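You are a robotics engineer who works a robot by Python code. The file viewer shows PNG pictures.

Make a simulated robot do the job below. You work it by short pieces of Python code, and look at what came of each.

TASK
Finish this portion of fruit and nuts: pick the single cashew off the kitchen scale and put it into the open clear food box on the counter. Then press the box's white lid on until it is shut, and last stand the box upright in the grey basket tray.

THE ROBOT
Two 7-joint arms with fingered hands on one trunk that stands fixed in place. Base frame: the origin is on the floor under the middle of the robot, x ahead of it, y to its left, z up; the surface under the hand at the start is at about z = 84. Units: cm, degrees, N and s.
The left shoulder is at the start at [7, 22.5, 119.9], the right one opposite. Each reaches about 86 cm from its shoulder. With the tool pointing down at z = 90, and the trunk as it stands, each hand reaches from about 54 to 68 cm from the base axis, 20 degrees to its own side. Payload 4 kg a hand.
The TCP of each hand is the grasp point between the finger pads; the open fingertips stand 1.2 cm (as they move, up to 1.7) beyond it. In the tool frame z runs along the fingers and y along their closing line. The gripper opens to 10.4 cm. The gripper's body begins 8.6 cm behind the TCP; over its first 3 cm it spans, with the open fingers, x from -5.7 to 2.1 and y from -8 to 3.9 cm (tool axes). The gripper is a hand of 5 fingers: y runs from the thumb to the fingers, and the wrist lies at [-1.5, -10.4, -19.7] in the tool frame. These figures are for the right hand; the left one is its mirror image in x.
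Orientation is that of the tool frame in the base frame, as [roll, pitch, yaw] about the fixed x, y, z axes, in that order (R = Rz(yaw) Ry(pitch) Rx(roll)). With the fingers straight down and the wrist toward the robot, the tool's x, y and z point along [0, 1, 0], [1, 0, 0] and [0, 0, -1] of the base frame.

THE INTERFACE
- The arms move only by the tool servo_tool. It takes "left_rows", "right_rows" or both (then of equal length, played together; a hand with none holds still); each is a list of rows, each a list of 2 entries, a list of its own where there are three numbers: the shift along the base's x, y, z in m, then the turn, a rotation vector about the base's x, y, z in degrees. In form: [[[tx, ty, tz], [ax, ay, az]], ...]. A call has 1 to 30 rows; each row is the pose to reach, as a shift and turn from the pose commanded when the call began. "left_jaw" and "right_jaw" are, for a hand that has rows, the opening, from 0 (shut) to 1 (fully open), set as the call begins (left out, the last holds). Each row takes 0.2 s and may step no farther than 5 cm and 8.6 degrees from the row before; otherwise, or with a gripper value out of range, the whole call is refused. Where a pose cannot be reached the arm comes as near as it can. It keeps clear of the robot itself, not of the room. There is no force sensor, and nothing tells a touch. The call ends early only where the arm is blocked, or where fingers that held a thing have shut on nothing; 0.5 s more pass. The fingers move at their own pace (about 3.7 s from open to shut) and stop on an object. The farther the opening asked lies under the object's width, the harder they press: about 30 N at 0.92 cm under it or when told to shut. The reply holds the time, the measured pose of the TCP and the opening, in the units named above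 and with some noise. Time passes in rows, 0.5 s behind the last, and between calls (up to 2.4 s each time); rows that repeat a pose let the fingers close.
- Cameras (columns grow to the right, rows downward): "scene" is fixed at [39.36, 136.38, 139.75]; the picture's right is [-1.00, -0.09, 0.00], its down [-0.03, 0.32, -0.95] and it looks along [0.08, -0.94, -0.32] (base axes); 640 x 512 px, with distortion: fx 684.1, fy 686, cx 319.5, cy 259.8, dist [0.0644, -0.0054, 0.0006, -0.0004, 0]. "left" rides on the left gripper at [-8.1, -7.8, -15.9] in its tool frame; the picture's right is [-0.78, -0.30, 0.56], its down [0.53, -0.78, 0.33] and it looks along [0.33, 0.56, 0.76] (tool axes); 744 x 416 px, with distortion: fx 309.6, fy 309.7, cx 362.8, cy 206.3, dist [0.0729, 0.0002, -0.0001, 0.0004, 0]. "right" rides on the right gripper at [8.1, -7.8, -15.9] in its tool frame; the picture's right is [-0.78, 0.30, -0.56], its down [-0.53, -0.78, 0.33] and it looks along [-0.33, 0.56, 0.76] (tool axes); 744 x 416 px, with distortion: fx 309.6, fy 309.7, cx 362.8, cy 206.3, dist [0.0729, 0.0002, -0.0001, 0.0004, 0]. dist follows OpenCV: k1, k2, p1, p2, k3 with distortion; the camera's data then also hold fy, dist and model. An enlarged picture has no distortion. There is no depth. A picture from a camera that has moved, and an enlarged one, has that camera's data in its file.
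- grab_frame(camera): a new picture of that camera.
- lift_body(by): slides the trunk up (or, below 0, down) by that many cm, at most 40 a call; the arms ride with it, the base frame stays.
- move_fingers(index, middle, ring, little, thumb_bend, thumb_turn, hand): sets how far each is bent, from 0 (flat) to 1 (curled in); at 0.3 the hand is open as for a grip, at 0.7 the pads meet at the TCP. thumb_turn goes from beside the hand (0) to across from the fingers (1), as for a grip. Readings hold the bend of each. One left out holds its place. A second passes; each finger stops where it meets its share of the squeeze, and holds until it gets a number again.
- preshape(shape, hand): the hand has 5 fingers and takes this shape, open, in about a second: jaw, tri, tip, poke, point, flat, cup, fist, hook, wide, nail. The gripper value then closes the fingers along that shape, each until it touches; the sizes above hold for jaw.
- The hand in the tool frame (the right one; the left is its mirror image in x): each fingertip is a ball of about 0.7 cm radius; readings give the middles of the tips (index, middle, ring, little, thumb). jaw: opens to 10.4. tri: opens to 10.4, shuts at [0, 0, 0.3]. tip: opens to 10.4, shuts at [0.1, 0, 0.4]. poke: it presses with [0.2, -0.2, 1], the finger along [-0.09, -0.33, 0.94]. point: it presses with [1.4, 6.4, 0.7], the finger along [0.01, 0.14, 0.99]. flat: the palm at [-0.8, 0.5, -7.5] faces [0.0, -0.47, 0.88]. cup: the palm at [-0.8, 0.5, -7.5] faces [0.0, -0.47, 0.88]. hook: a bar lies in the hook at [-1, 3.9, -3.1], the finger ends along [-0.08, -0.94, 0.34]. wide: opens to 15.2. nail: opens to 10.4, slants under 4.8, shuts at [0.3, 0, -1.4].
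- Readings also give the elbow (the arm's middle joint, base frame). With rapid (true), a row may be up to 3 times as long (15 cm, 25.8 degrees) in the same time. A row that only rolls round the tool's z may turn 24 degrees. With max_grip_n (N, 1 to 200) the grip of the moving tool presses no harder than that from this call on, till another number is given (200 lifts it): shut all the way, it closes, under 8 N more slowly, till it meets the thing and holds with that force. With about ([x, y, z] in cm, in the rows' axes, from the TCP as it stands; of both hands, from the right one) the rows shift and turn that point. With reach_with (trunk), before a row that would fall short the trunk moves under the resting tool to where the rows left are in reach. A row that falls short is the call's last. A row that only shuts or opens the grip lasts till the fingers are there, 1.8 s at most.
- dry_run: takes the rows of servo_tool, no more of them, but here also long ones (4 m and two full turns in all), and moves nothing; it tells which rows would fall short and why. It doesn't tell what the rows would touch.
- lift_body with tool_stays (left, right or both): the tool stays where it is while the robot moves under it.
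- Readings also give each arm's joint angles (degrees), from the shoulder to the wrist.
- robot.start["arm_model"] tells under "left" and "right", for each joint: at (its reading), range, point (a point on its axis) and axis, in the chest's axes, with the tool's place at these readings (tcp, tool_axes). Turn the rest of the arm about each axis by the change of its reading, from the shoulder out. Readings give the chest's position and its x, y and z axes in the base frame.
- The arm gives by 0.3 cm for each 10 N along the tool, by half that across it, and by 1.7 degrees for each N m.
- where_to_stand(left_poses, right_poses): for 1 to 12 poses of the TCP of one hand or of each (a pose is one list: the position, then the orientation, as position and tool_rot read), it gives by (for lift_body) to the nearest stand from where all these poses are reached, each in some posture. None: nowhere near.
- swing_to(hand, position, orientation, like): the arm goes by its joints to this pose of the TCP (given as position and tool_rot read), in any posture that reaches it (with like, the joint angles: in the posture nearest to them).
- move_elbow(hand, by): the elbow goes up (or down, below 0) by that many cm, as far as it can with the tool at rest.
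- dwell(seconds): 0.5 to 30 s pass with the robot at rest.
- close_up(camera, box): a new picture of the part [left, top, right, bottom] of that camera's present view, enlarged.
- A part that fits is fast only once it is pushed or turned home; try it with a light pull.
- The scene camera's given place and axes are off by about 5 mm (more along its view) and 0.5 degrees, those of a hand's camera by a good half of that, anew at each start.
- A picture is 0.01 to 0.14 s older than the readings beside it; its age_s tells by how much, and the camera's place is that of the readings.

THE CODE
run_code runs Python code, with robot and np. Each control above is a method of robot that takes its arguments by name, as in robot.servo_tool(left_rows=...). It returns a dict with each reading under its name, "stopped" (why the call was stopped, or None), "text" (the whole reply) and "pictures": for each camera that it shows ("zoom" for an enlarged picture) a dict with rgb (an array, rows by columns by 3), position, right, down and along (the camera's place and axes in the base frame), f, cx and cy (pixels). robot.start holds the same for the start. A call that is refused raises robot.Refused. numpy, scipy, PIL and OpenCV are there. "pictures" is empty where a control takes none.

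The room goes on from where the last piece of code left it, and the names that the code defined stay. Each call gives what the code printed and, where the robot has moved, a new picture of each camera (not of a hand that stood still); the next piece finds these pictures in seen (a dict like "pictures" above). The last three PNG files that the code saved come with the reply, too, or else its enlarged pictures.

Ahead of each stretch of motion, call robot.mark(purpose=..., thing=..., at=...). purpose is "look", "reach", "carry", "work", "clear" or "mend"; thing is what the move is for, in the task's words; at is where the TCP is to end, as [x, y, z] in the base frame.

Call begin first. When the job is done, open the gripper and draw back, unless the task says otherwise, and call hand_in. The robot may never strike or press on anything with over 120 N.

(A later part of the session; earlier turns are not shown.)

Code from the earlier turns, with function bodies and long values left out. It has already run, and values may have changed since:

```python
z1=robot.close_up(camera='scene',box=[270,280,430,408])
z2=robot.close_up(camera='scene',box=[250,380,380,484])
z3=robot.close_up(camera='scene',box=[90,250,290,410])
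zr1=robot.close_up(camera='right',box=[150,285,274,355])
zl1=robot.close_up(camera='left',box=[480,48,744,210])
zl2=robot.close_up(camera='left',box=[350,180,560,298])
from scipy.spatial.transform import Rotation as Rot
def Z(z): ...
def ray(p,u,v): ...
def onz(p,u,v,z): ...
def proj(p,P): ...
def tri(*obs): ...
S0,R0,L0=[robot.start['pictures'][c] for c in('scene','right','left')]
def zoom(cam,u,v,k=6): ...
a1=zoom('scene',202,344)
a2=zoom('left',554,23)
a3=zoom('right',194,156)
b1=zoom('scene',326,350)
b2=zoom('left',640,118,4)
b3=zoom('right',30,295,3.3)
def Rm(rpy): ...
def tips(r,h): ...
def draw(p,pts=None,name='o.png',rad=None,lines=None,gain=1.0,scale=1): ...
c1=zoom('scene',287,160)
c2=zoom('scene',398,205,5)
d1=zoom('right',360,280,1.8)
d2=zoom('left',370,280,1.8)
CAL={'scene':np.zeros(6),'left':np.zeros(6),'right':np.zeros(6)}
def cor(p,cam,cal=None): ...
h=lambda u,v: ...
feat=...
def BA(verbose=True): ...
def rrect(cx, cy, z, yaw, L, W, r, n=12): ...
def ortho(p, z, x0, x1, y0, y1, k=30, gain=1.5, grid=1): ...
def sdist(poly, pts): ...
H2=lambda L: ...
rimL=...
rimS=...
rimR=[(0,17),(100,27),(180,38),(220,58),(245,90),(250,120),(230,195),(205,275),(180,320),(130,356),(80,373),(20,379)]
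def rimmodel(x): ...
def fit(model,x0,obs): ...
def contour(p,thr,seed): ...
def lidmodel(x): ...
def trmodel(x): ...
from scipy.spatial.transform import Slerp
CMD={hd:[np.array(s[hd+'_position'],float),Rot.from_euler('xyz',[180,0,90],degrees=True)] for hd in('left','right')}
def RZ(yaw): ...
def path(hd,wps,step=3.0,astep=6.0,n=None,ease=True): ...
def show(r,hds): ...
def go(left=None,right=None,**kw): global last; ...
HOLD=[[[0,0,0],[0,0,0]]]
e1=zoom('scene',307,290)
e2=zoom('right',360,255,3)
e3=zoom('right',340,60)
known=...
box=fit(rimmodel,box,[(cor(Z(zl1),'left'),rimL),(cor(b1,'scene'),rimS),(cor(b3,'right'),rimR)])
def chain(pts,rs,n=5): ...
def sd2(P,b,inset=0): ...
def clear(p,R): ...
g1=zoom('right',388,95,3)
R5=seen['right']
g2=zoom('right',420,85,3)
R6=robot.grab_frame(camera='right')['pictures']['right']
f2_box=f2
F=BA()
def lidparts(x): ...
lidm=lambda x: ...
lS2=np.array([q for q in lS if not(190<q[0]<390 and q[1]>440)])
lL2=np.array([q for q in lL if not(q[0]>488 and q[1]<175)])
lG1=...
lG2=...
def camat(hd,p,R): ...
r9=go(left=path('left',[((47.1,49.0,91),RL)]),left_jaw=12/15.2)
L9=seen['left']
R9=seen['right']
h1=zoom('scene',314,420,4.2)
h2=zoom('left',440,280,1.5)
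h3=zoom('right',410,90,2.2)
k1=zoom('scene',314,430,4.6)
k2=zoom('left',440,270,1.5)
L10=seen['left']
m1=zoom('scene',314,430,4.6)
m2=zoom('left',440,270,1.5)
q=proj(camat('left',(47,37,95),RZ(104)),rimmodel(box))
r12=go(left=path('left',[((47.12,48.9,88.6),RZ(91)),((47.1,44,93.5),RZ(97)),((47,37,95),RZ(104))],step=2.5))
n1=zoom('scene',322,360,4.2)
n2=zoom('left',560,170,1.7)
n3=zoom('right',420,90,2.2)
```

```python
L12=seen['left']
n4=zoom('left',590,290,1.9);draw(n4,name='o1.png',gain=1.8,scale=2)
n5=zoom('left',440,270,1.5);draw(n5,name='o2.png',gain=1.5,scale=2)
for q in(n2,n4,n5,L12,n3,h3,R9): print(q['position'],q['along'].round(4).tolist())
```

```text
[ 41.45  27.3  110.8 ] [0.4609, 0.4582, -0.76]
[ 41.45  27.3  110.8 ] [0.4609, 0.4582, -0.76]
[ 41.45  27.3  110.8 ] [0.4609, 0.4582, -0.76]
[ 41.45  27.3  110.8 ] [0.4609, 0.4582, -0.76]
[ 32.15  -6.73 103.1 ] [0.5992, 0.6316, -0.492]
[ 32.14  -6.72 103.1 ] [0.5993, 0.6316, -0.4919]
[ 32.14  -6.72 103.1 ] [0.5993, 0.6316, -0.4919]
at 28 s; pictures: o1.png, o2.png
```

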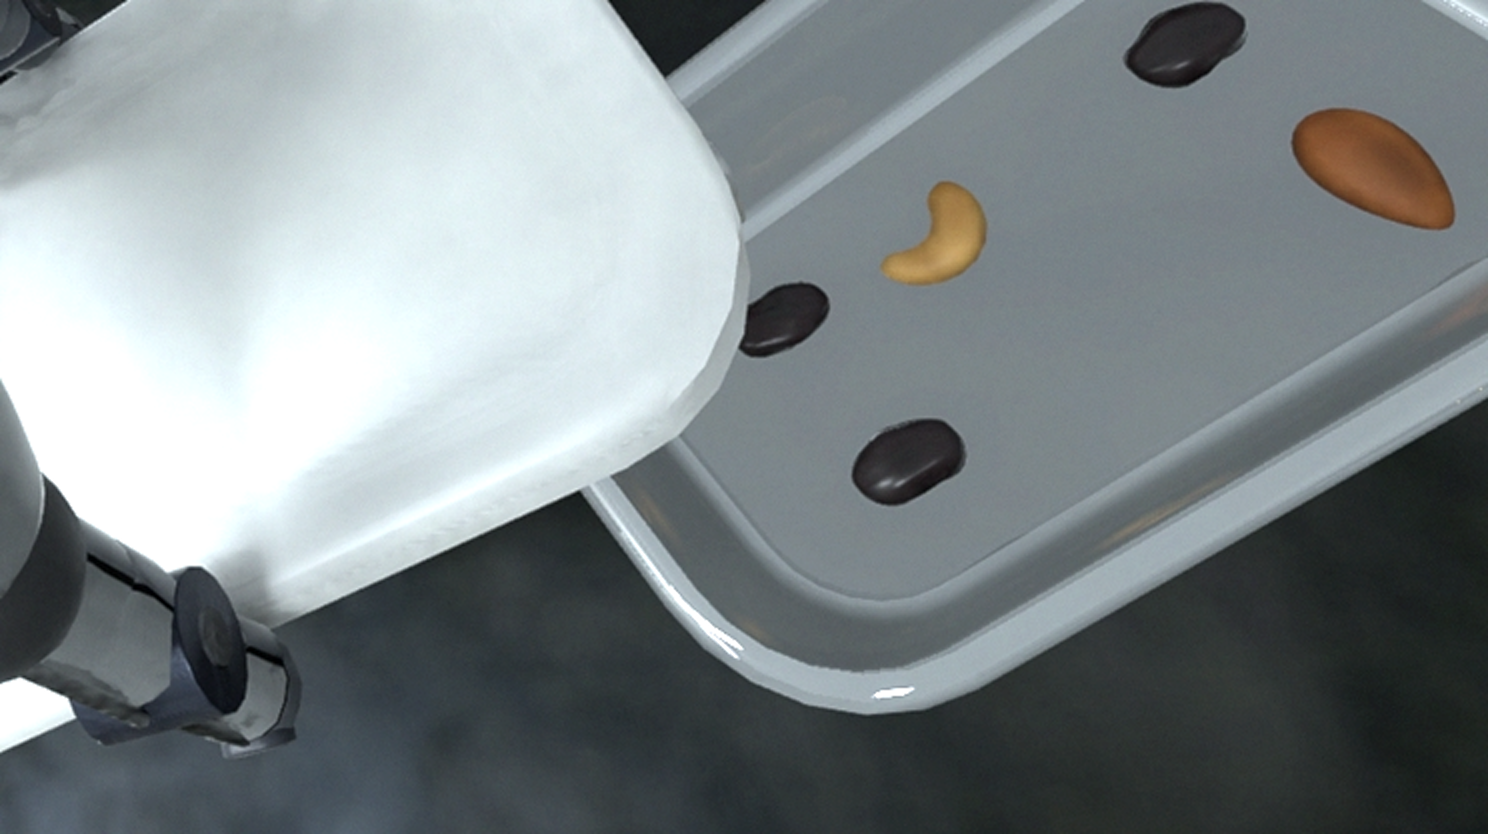

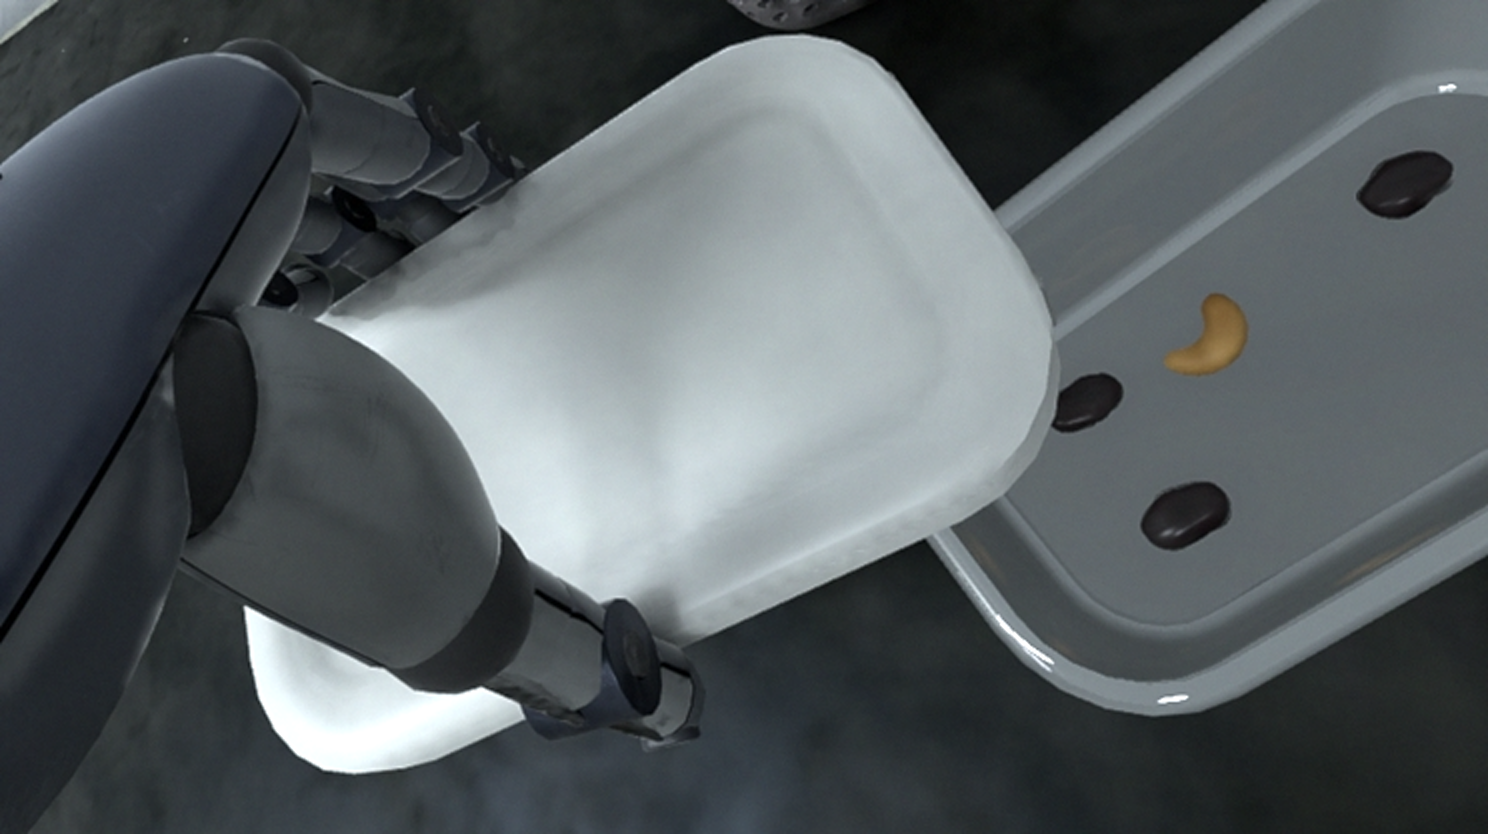

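```python
from scipy.spatial import ConvexHull
from scipy.ndimage import map_coordinates,gaussian_filter
VIEW={}
def reg(name,cam,*pics):
    for p in pics: VIEW[id(p)]=(name,cam,pics[0])
reg('S','scene',S0,Z(z1),Z(z2),Z(z3),a1,b1,c1,c2,e1,h1,k1,m1,n1)
reg('L0','left',L0,Z(zl1),Z(zl2),a2,b2,d2);reg('R0','right',R0,Z(zr1),a3,b3,d1);reg('R1','right',e2,e3)
reg('R5','right',g1,R5);reg('R6','right',g2,R6,f2_box);reg('R9','right',n3,h3,R9);reg('L9','left',h2,L9);reg('L10','left',k2,L10);reg('L12','left',n2,n4,n5,L12)
for k,uv in dict(alm=(1372,166),r3=(1186,45),r2=(909,462),r1=(783,320)).items(): feat[k].append(('left',n4,h(*uv),1.5))
for k,uv in dict(alm=(453,608),r3=(507,670),r2=(512,361),r1=(556,438)).items(): feat[k].append(('right',n3,h(*uv),1))
def lidloc(sh):
    L,W,r,H,e=sh[:5]
    return [rrect(0,0,0,0,L-.6,W-.6,r-.3,7),rrect(0,0,-e,0,L,W,r,7),rrect(0,0,-H,0,L,W,r,7)]
def LR(po): return Rot.from_euler('xyz',[po[5],po[4],po[3]],degrees=True)
def lidW(po,sh): return [LR(po).apply(q)+po[:3] for q in lidloc(sh)]
def tabW(po,sh,sx,sy,top): return LR(po).apply([sx*(sh[0]/2+sh[5]),sy*sh[6]/2,-sh[7] if top else -sh[8]])+po[:3]
def tabsW(po,sh): return [np.array([tabW(po,sh,sx,sy,t) for sy,t in((1,1),(1,0),(-1,0),(-1,1),(1,1))]) for sx in(1,-1)]
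def botm(b,bb): return np.vstack([rrect(b[0],b[1],bb[0],b[3],bb[1]-.6,bb[2]-.6,bb[3]-.3),rrect(b[0],b[1],bb[0]+.3,b[3],*bb[1:4])])
PAR={'scene':CAL['scene'].copy(),'left':CAL['left'].copy(),'right':CAL['right'].copy(),'box':box.copy(),'bot':np.array([83.9,14,6.9,2]),
 'sh':np.array([17,9.7,3,1.6,.15,.15,5.2,.3,2.3]),'A':np.array([47.1,49.2,85.9,90,2.6,0]),'B':np.array([47.2,37,95.4,104,-2,0])}
for v in('L0','R0','R1','R5','R6','R9','L9','L10','L12'): PAR[v]=np.zeros(6)
for k in feat: PAR['f_'+k]=F[k].copy()
SIL=[('rim',Z(zl1),rimL),('rim',b1,rimS),('rim',b3,rimR),
('rim',n2,H2([(760,514),(900,406),(1050,291),(1180,192),(1260,152),(1320,139),(1390,135),(1440,142),(1480,153)])),
('rim',n4,H2([(585,492),(630,562),(680,628),(740,678),(800,703),(865,714),(930,709),(1000,679),(1200,566),(1470,409)])),
('rim',n3,H2([(660,154),(680,158),(700,185),(735,265),(760,330),(769,380),(765,470),(750,580),(735,690)])),
('rim',g1,H2([(400,553),(465,536),(500,540),(540,568),(620,680),(700,795)])),
('bot',b1,H2([(315,562),(400,695),(500,848),(540,888),(600,909),(660,912),(800,896),(920,874),(975,845)])),
('bot',n3,H2([(467,275),(440,380),(400,530),(380,620),(385,680),(420,735),(470,778)])),
('bot',Z(zl1),H2([(590,698),(650,732),(720,768),(780,780),(830,770)])),
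('A',Z(z2),lS2[::5]),('A',Z(zl2),[q for q in lL2[::4] if not(q[0]<225 and q[1]>255)]),('A',g1,lG1),('A',g2,lG2),
('A',h2,H2([(430,369),(600,255),(760,148),(820,131),(880,139),(1067,430),(1052,485),(1000,535),(850,604),(680,682),(440,718),(475,740)])),
('B',n1,H2([(382,475),(392,515),(405,540),(440,561),(490,573),(530,576),(850,549),(890,536),(920,519),(932,490),(932,440),(925,400),(890,335),(800,192),(760,170),(700,160),(640,160),(560,167)])),
('B',n3,H2([(872,120),(843,215),(836,270),(838,340),(900,534),(930,535),(958,528),(975,490),(992,430),(1020,290),(1029,220),(1026,140)])),
('B',n5,H2([(340,301),(430,243),(550,160),(690,68),(750,40),(800,34),(850,49),(1057,350),(1057,400),(1040,450),(1005,493),(950,527),(800,593),(690,642),(500,733),(430,763),(360,774),(320,768),(280,738),(257,695),(246,620)]))]
TAB=[('A',Z(z2),(1,-1,1),h(399,867)),('A',Z(z2),(1,1,1),h(761,883)),('A',g1,(-1,1,1),h(631,468)),('A',g1,(-1,1,0),h(515,493)),('A',g1,(-1,-1,1),h(718,731)),('A',g2,(-1,1,1),(346,233)),('A',g2,(-1,1,0),(280,246)),('A',Z(zl2),(-1,1,0),h(1142,337)),('A',h2,(-1,1,0),h(1067,377)),
('B',n1,(1,-1,1),h(555,516)),('B',n1,(1,1,1),h(830,495)),('B',n1,(1,-1,0),h(555,629)),('B',n1,(1,1,0),h(831,607)),
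('B',n3,(-1,1,1),h(889,372)),('B',n3,(-1,1,0),h(811,383)),('B',n3,(-1,-1,1),h(927,514)),('B',n3,(-1,-1,0),h(853,521))]
def VC(p,P=None):
    P=P or PAR;name,cam,p0=VIEW[id(p)]
    q=dict(p)
    for k in('position','right','down','along'): q[k]=p0[k]
    return cor(q,cam,{cam:P[cam]+(P[name] if name in P else 0)})
def model(k,P):
    if k.startswith('rim'): return rimmodel(bx(k[3:],P))
    if k.startswith('bot'): return botm(bx(k[3:],P),P['bot'])
    return np.vstack(lidW(P[k],P['sh']))
def bx(k,P):
    b=P['box'].copy()
    if k: b[[0,1,3]]+=P['d'+k]
    return b
EXTRA=[]
def resid(P):
    cache={}
    def V(p):
        if id(p) not in cache: cache[id(p)]=VC(p,P)
        return cache[id(p)]
    r=[P['scene']/[.5,.5,1,.5,.5,.5],P['left']/.3,P['right']/.3,[(P['sh'][4]-.15)/.05,(P['sh'][5]-.15)/.1]]
    for k in P:
        if k[0] in 'LR': r.append(P[k]/[.12,.12,.12,.15,.15,.15])
    for c,p,X,uv,sg in known: r.append((proj(V(p) if c=='scene' else cor(p,c,P),X)[0]-uv)/sg/1.5)
    for n in feat:
        for c,p,uv,sg in feat[n]: r.append((proj(V(p),P['f_'+n])[0]-uv)/sg)
    M={}
    for k,p,pts in SIL:
        if k not in M: M[k]=model(k,P)
        q=V(p);r.append(sdist(proj(q,M[k]),pts)/q['f']*((M[k].mean(0)-q['position'])@q['along'])/.05)
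    for k,p,w,uv in TAB: r.append((proj(V(p),tabW(P[k],P['sh'],*w))[0]-uv)/1.0)
    for f in EXTRA: r.append(f(P))
    return np.concatenate(r)
def solve(keys=None,rep=()):
    keys=keys or list(PAR);idx=np.cumsum([0]+[len(PAR[k]) for k in keys])
    def un(x):
        P=dict(PAR);P.update({k:x[a:b] for k,a,b in zip(keys,idx,idx[1:])});return P
    x=np.concatenate([PAR[k] for k in keys]).astype(float)
    for it in range(5):
        r0=resid(un(x));J=np.stack([(resid(un(x+np.eye(len(x))[i]*1e-4))-r0)/1e-4 for i in range(len(x))],1)
        w=1/np.sqrt(np.maximum(1,np.abs(r0)/2));dx=np.linalg.lstsq(J*w[:,None],-r0*w,rcond=None)[0];x=x+dx
        if np.abs(dx).max()<.01: break
    PAR.update(un(x));r0=resid(PAR);sd=un(np.sqrt(np.diag(np.linalg.inv(J.T@J))))
    print('rms',np.sqrt(np.mean(r0**2)),'max',np.abs(r0).max(),it)
    for k in rep: print(k,PAR[k],'+-',sd[k] if k in keys else '')
import time;t0=time.time()
solve(rep=[k for k in PAR if not k.startswith('f_')]);print(time.time()-t0)
def ov(p,k,name,gain=1.5,b=''): draw(VC(p),name=name,lines=lidW(PAR[k],PAR['sh'])[1:]+tabsW(PAR[k],PAR['sh'])+[np.split(rimmodel(bx(b,PAR)),3)[1]],gain=gain,scale=2)
ov(n1,'B','o1.png');ov(n5,'B','o2.png');ov(n3,'B','o3.png')
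```

```text
rms 0.526325464941615 max 2.8138867569954855 3
scene [-0.01 -0.3  -0.17  0.56  0.49  0.11] +- [0.22 0.18 0.3  0.08 0.1  0.11]
left [-0.04  0.02  0.32 -0.12 -0.07  0.05] +- [0.09 0.08 0.09 0.15 0.16 0.13]
right [-0.36  0.24 -0.25  0.09 -0.18  0.23] +- [0.07 0.07 0.08 0.13 0.14 0.12]
box [ 47.15  24.24  89.92 112.13  16.34   9.11   2.68] +- [0.05 0.06 0.06 0.15 0.05 0.03 0.05]
bot [83.9  14.55  7.3   2.25] +- [0.08 0.08 0.08 0.1 ]
sh [16.94  9.76  2.96  1.75  0.18  0.02  4.95  0.56  2.68] +- [0.08 0.03 0.06 0.03 0.03 0.04 0.02 0.03 0.03]
A [47.03 49.12 86.13 90.1   3.32  0.35] +- [0.07 0.1  0.08 0.12 0.13 0.22]
B [ 47.37  36.85  95.36 103.65  -3.44   0.58] +- [0.06 0.08 0.06 0.15 0.11 0.21]
L0 [ 0.01 -0.01 -0.03 -0.05 -0.   -0.02] +- [0.09 0.08 0.09 0.12 0.11 0.1 ]
R0 [-0.01  0.04 -0.05 -0.13 -0.03 -0.01] +- [0.09 0.09 0.09 0.11 0.12 0.11]
R1 [-0.04  0.1   0.05 -0.11 -0.07 -0.09] +- [0.08 0.08 0.09 0.13 0.13 0.12]
R5 [ 0.01 -0.05 -0.02  0.12  0.05 -0.07] +- [0.07 0.07 0.09 0.11 0.11 0.13]
R6 [ 0.07 -0.11 -0.03  0.12  0.07  0.04] +- [0.07 0.07 0.09 0.11 0.11 0.12]
R9 [ 0.12 -0.04 -0.01  0.07  0.03  0.16] +- [0.08 0.09 0.09 0.12 0.11 0.11]
L9 [ 0.1  -0.02  0.13  0.03  0.05  0.03] +- [0.08 0.08 0.08 0.13 0.14 0.13]
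L10 [-0.  0. -0.  0. -0. -0.] +- [0.12 0.12 0.12 0.15 0.15 0.15]
L12 [ 0.04 -0.06 -0.04  0.04  0.02  0.  ] +- [0.07 0.07 0.07 0.13 0.12 0.11]
2.9958574771881104
at 28 s; pictures: o1.png, o2.png, o3.png
```

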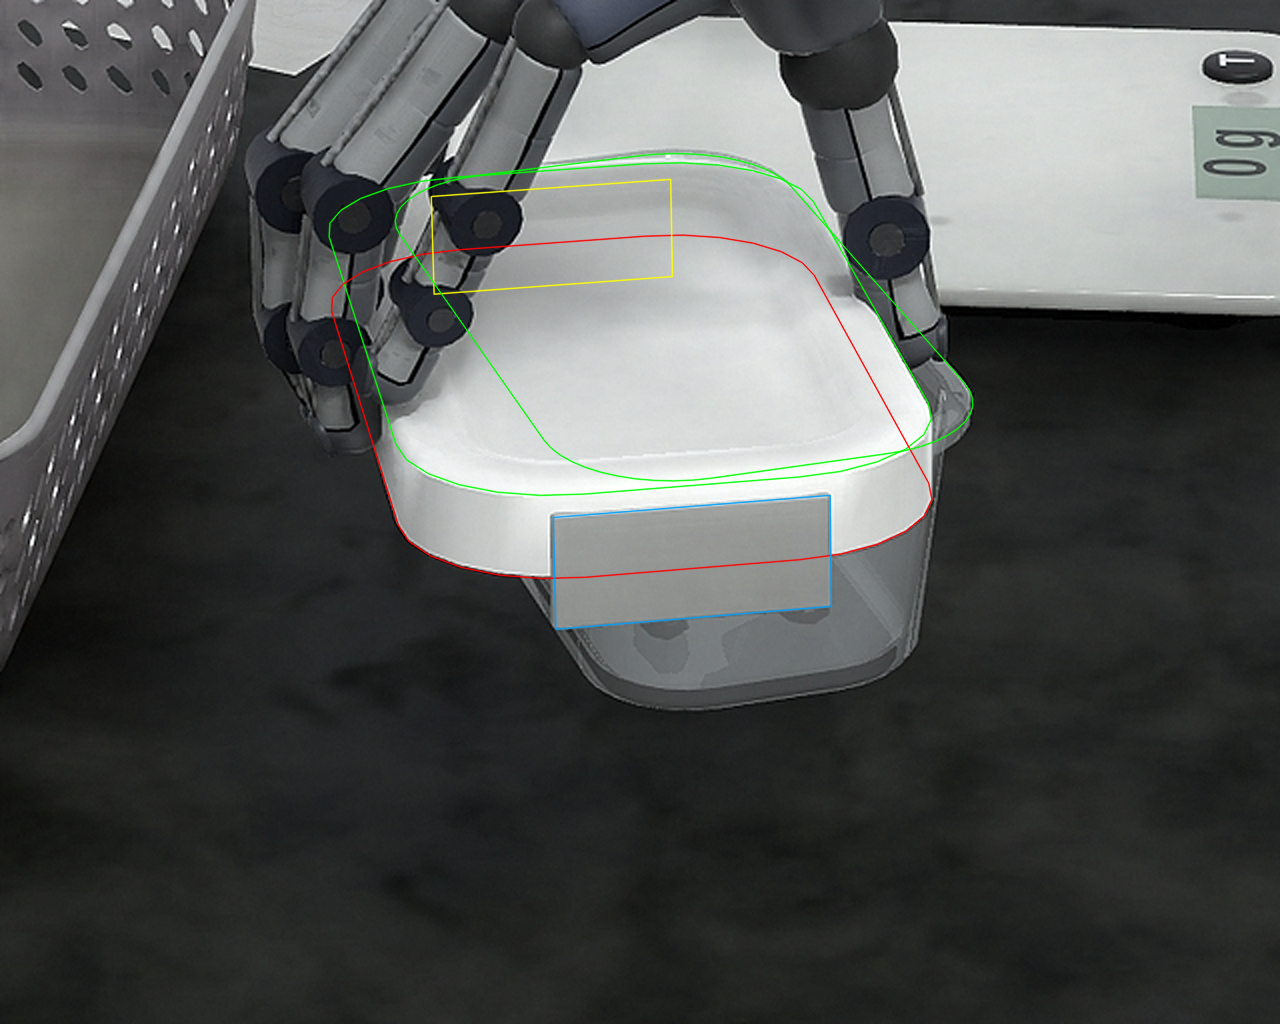

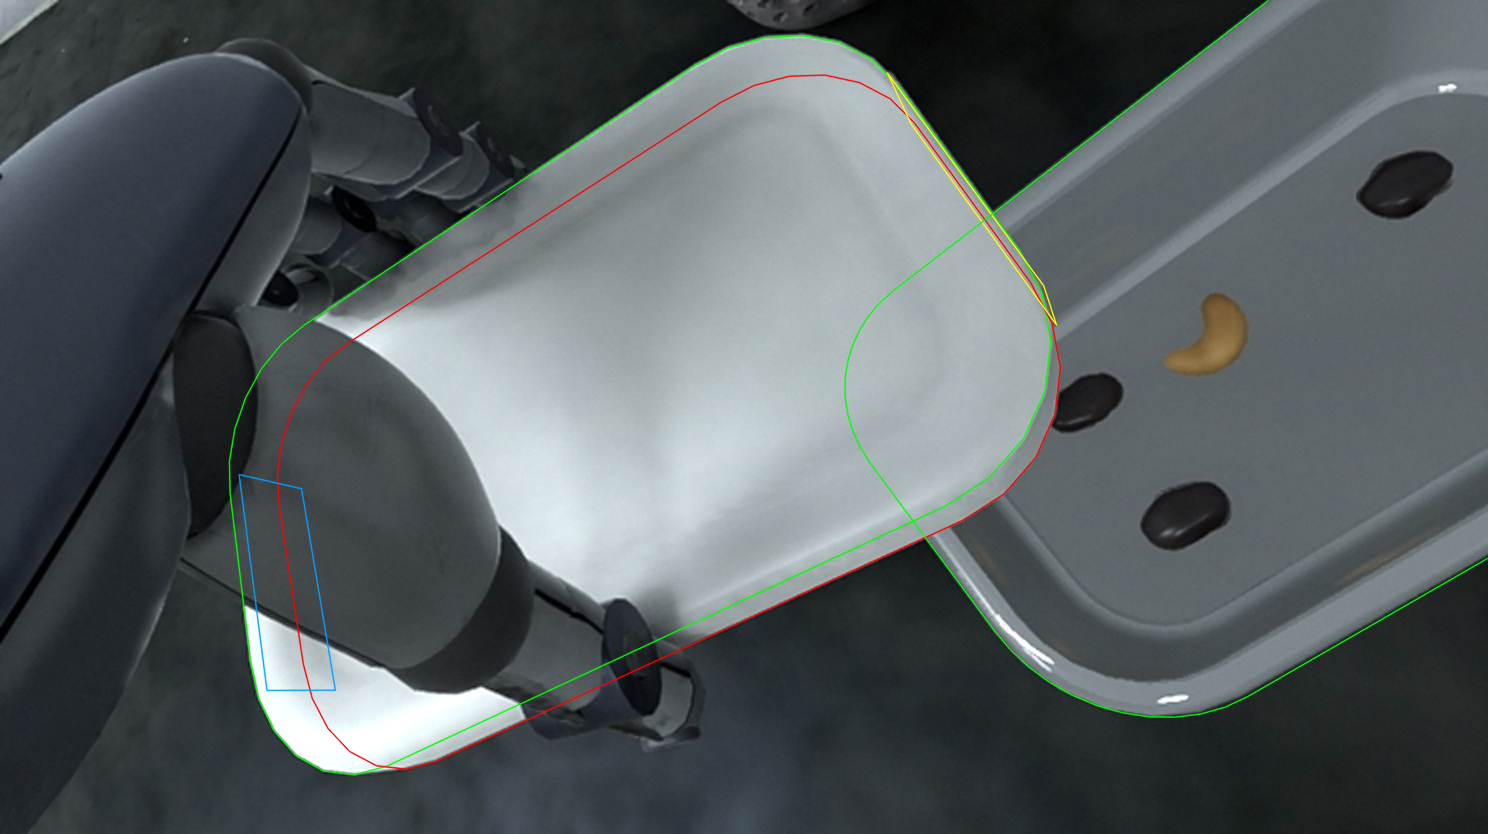

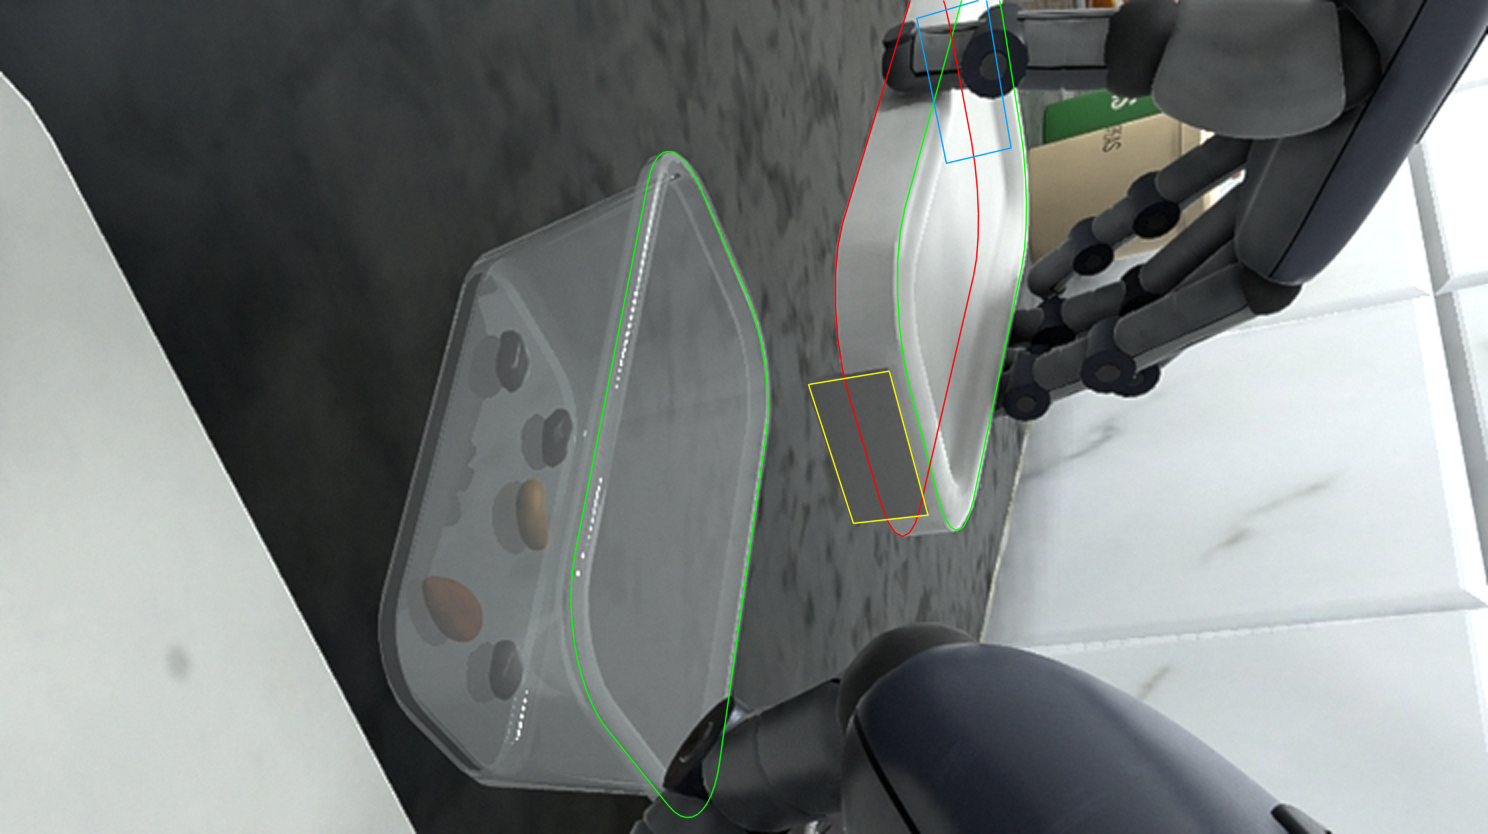

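```python
def aim(po,tgt,r):
    Rr=LR(tgt)*LR(po).inv();tcp=np.array(r['left_position'])
    new=np.array(tgt[:3])+Rr.apply(tcp-po[:3])
    return CMD['left'][0]+new-tcp,Rr*CMD['left'][1]
box=PAR['box']
p,R=aim(PAR['B'],np.array([box[0],box[1],93.25,box[3],0,0]),r12)
rows=path('left',[(p+[0,3,1.1],Slerp([0,1],Rot.concatenate([CMD['left'][1],R]))(.85)),(p,R)],step=2.3)
print(p,R.as_euler('xyz',degrees=True),robot.dry_run(left_rows=rows)['text'])
r13=go(left=rows)
p1=zoom('scene',327,338,5.5);p2=zoom('left',440,270,1.5);p3=zoom('right',400,110,2.2)
reg('S','scene',S0,p1);reg('R9','right',n3,p3);reg('L13','left',p2);PAR['L13']=PAR['L12'].copy()
def carry(po,ra,rb):
    Rr=Rot.from_matrix(Rm(rb['left_tool_rot'])@Rm(ra['left_tool_rot']).T)
    e=(Rr*LR(po)).as_euler('xyz',degrees=True)
    return np.r_[np.array(rb['left_position'])+Rr.apply(po[:3]-np.array(ra['left_position'])),e[2],e[1],e[0]]
PAR['C']=carry(PAR['B'],r12,r13);print(PAR['C'],p3['position'],p3['along'].round(4).tolist())
ov(p1,'C','o1.png');ov(p2,'C','o2.png');ov(p3,'C','o3.png')
```

```text
[46.76 24.36 92.88] [179.44   3.44 112.44] every row is in reach
left fingertips at the last pose, as now bent (base frame): [[52.1, 25.9, 92.7], [51.4, 27.5, 92.6], [50.7, 29.1, 92.9], [49.6, 30.2, 94.3], [41.7, 22.3, 92.6]]
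t 30.3 stopped None
left pos [46.94, 24.5, 92.94] cmd [46.76 24.36 92.88] rot [179.4, 3.6, 112.2] gap 9.37 bend [0.33, 0.34, 0.34, 0.39, 0.34, 0.98]
 tips tool [[-0.6, 5.43, 0.37], [1.07, 5.42, 0.39], [2.73, 5.37, 0.01], [4.15, 4.77, -1.53], [0.11, -5.41, 0.35]]
 tips base [[52.2, 25.98, 92.67], [51.57, 27.52, 92.54], [50.88, 29.05, 92.81], [49.74, 30.22, 94.26], [41.9, 22.54, 92.53]]
 joints [-55.4, 132.3, 33.2, 131.9, 44.6, -62.2, 120.9] elbow [26.82, 46.09, 131.03] chest [-0.01, 0.06, 119.28]
[ 47.09  24.31  93.22 112.19   0.36  -0.12] [ 32.16  -6.71 103.09] [0.5993, 0.6315, -0.492]
at 30 s; pictures: scene, left, o1.png, o2.png, o3.png
```

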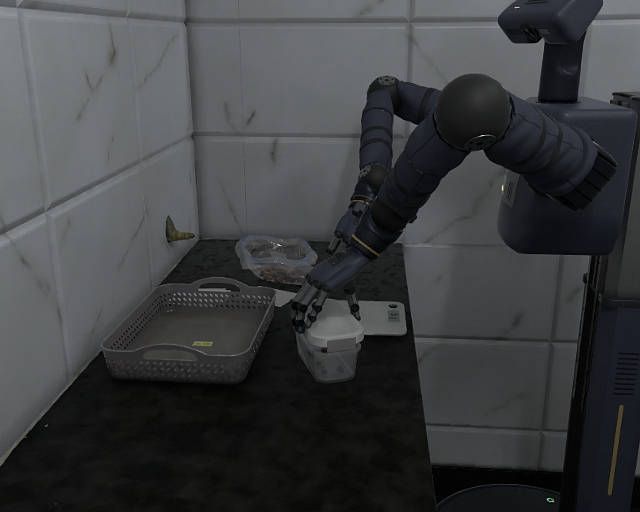

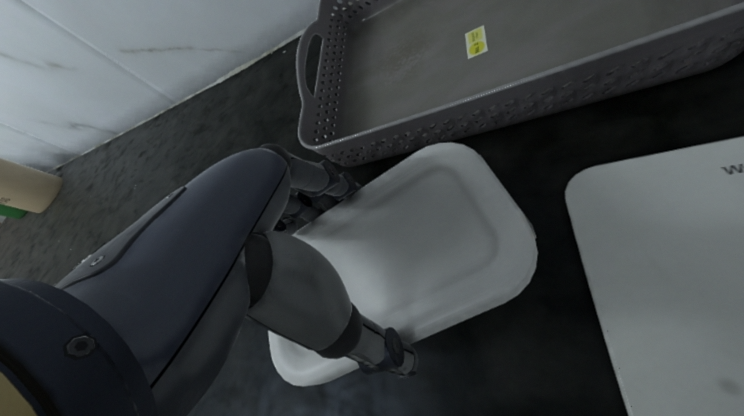

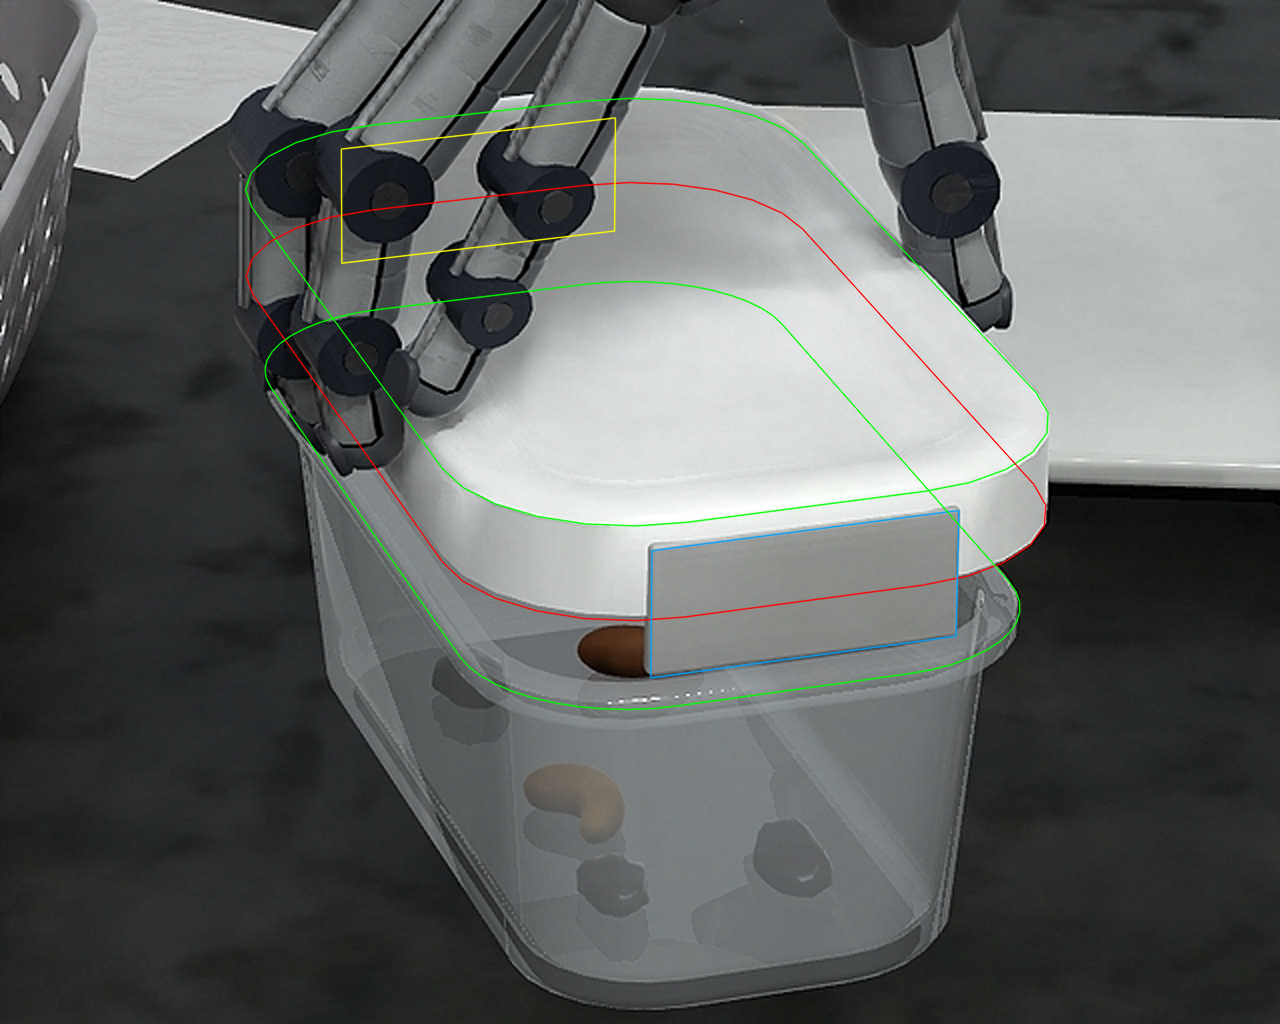

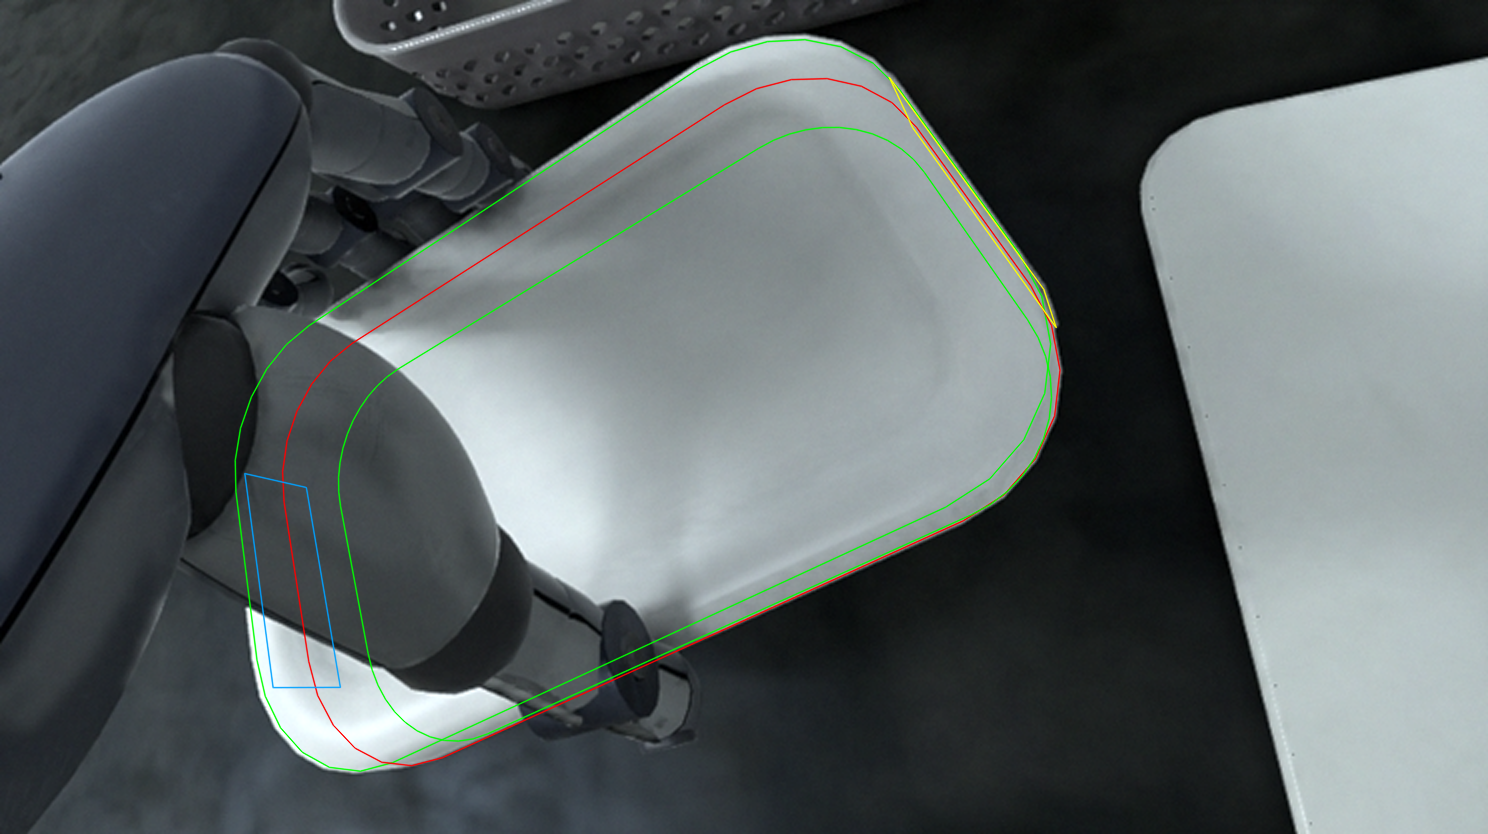

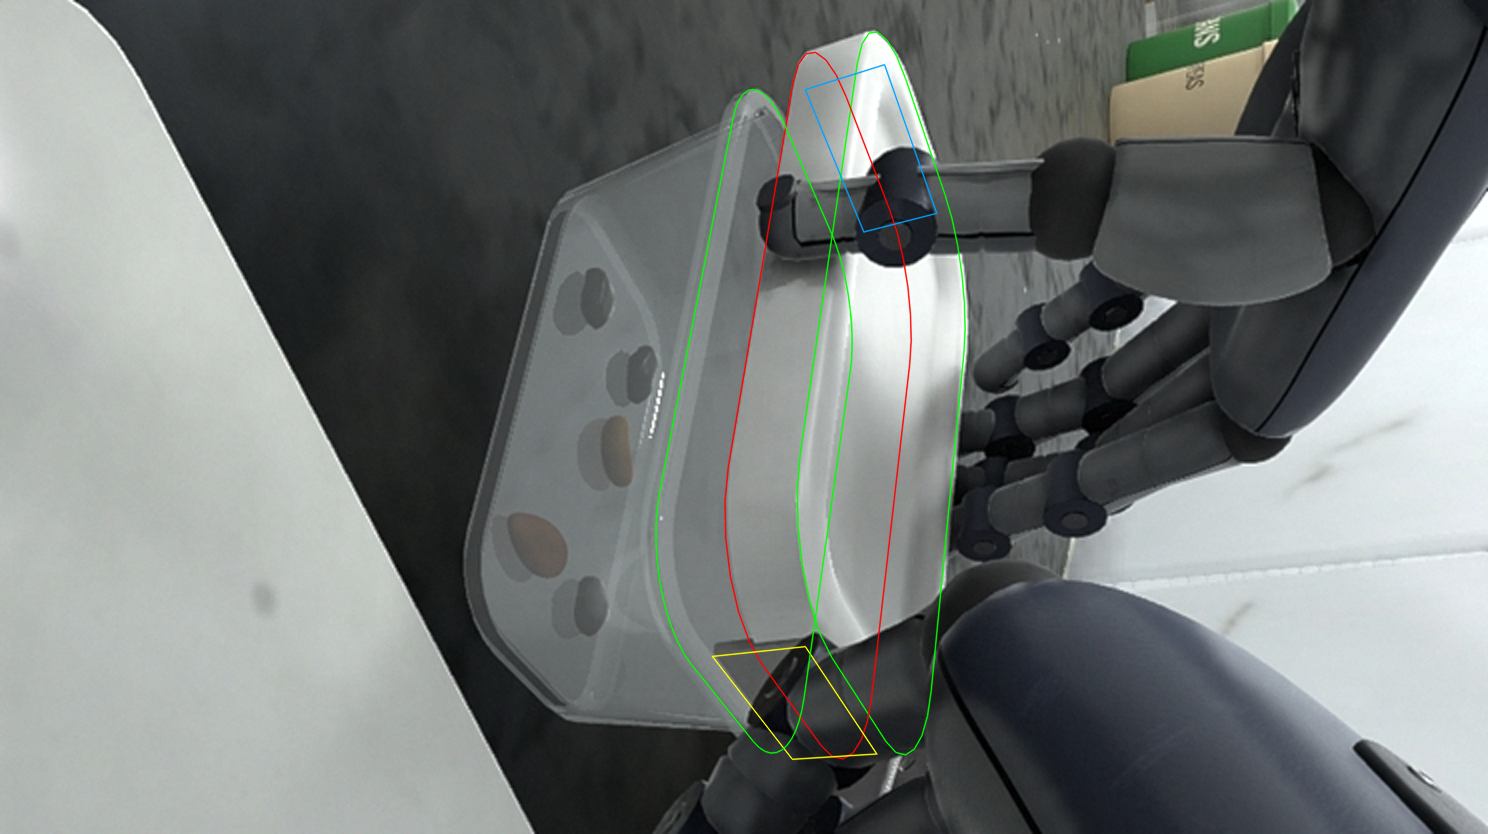

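```python
draw(p1,name='o1.png',gain=1.3,scale=2);draw(p3,name='o2.png',gain=1.6,scale=2)
p4=zoom('right',405,165,5);reg('R9','right',n3,p4);draw(p4,name='o3.png',gain=2,scale=2)
```

```text
at 30 s; pictures: o1.png, o2.png, o3.png
```

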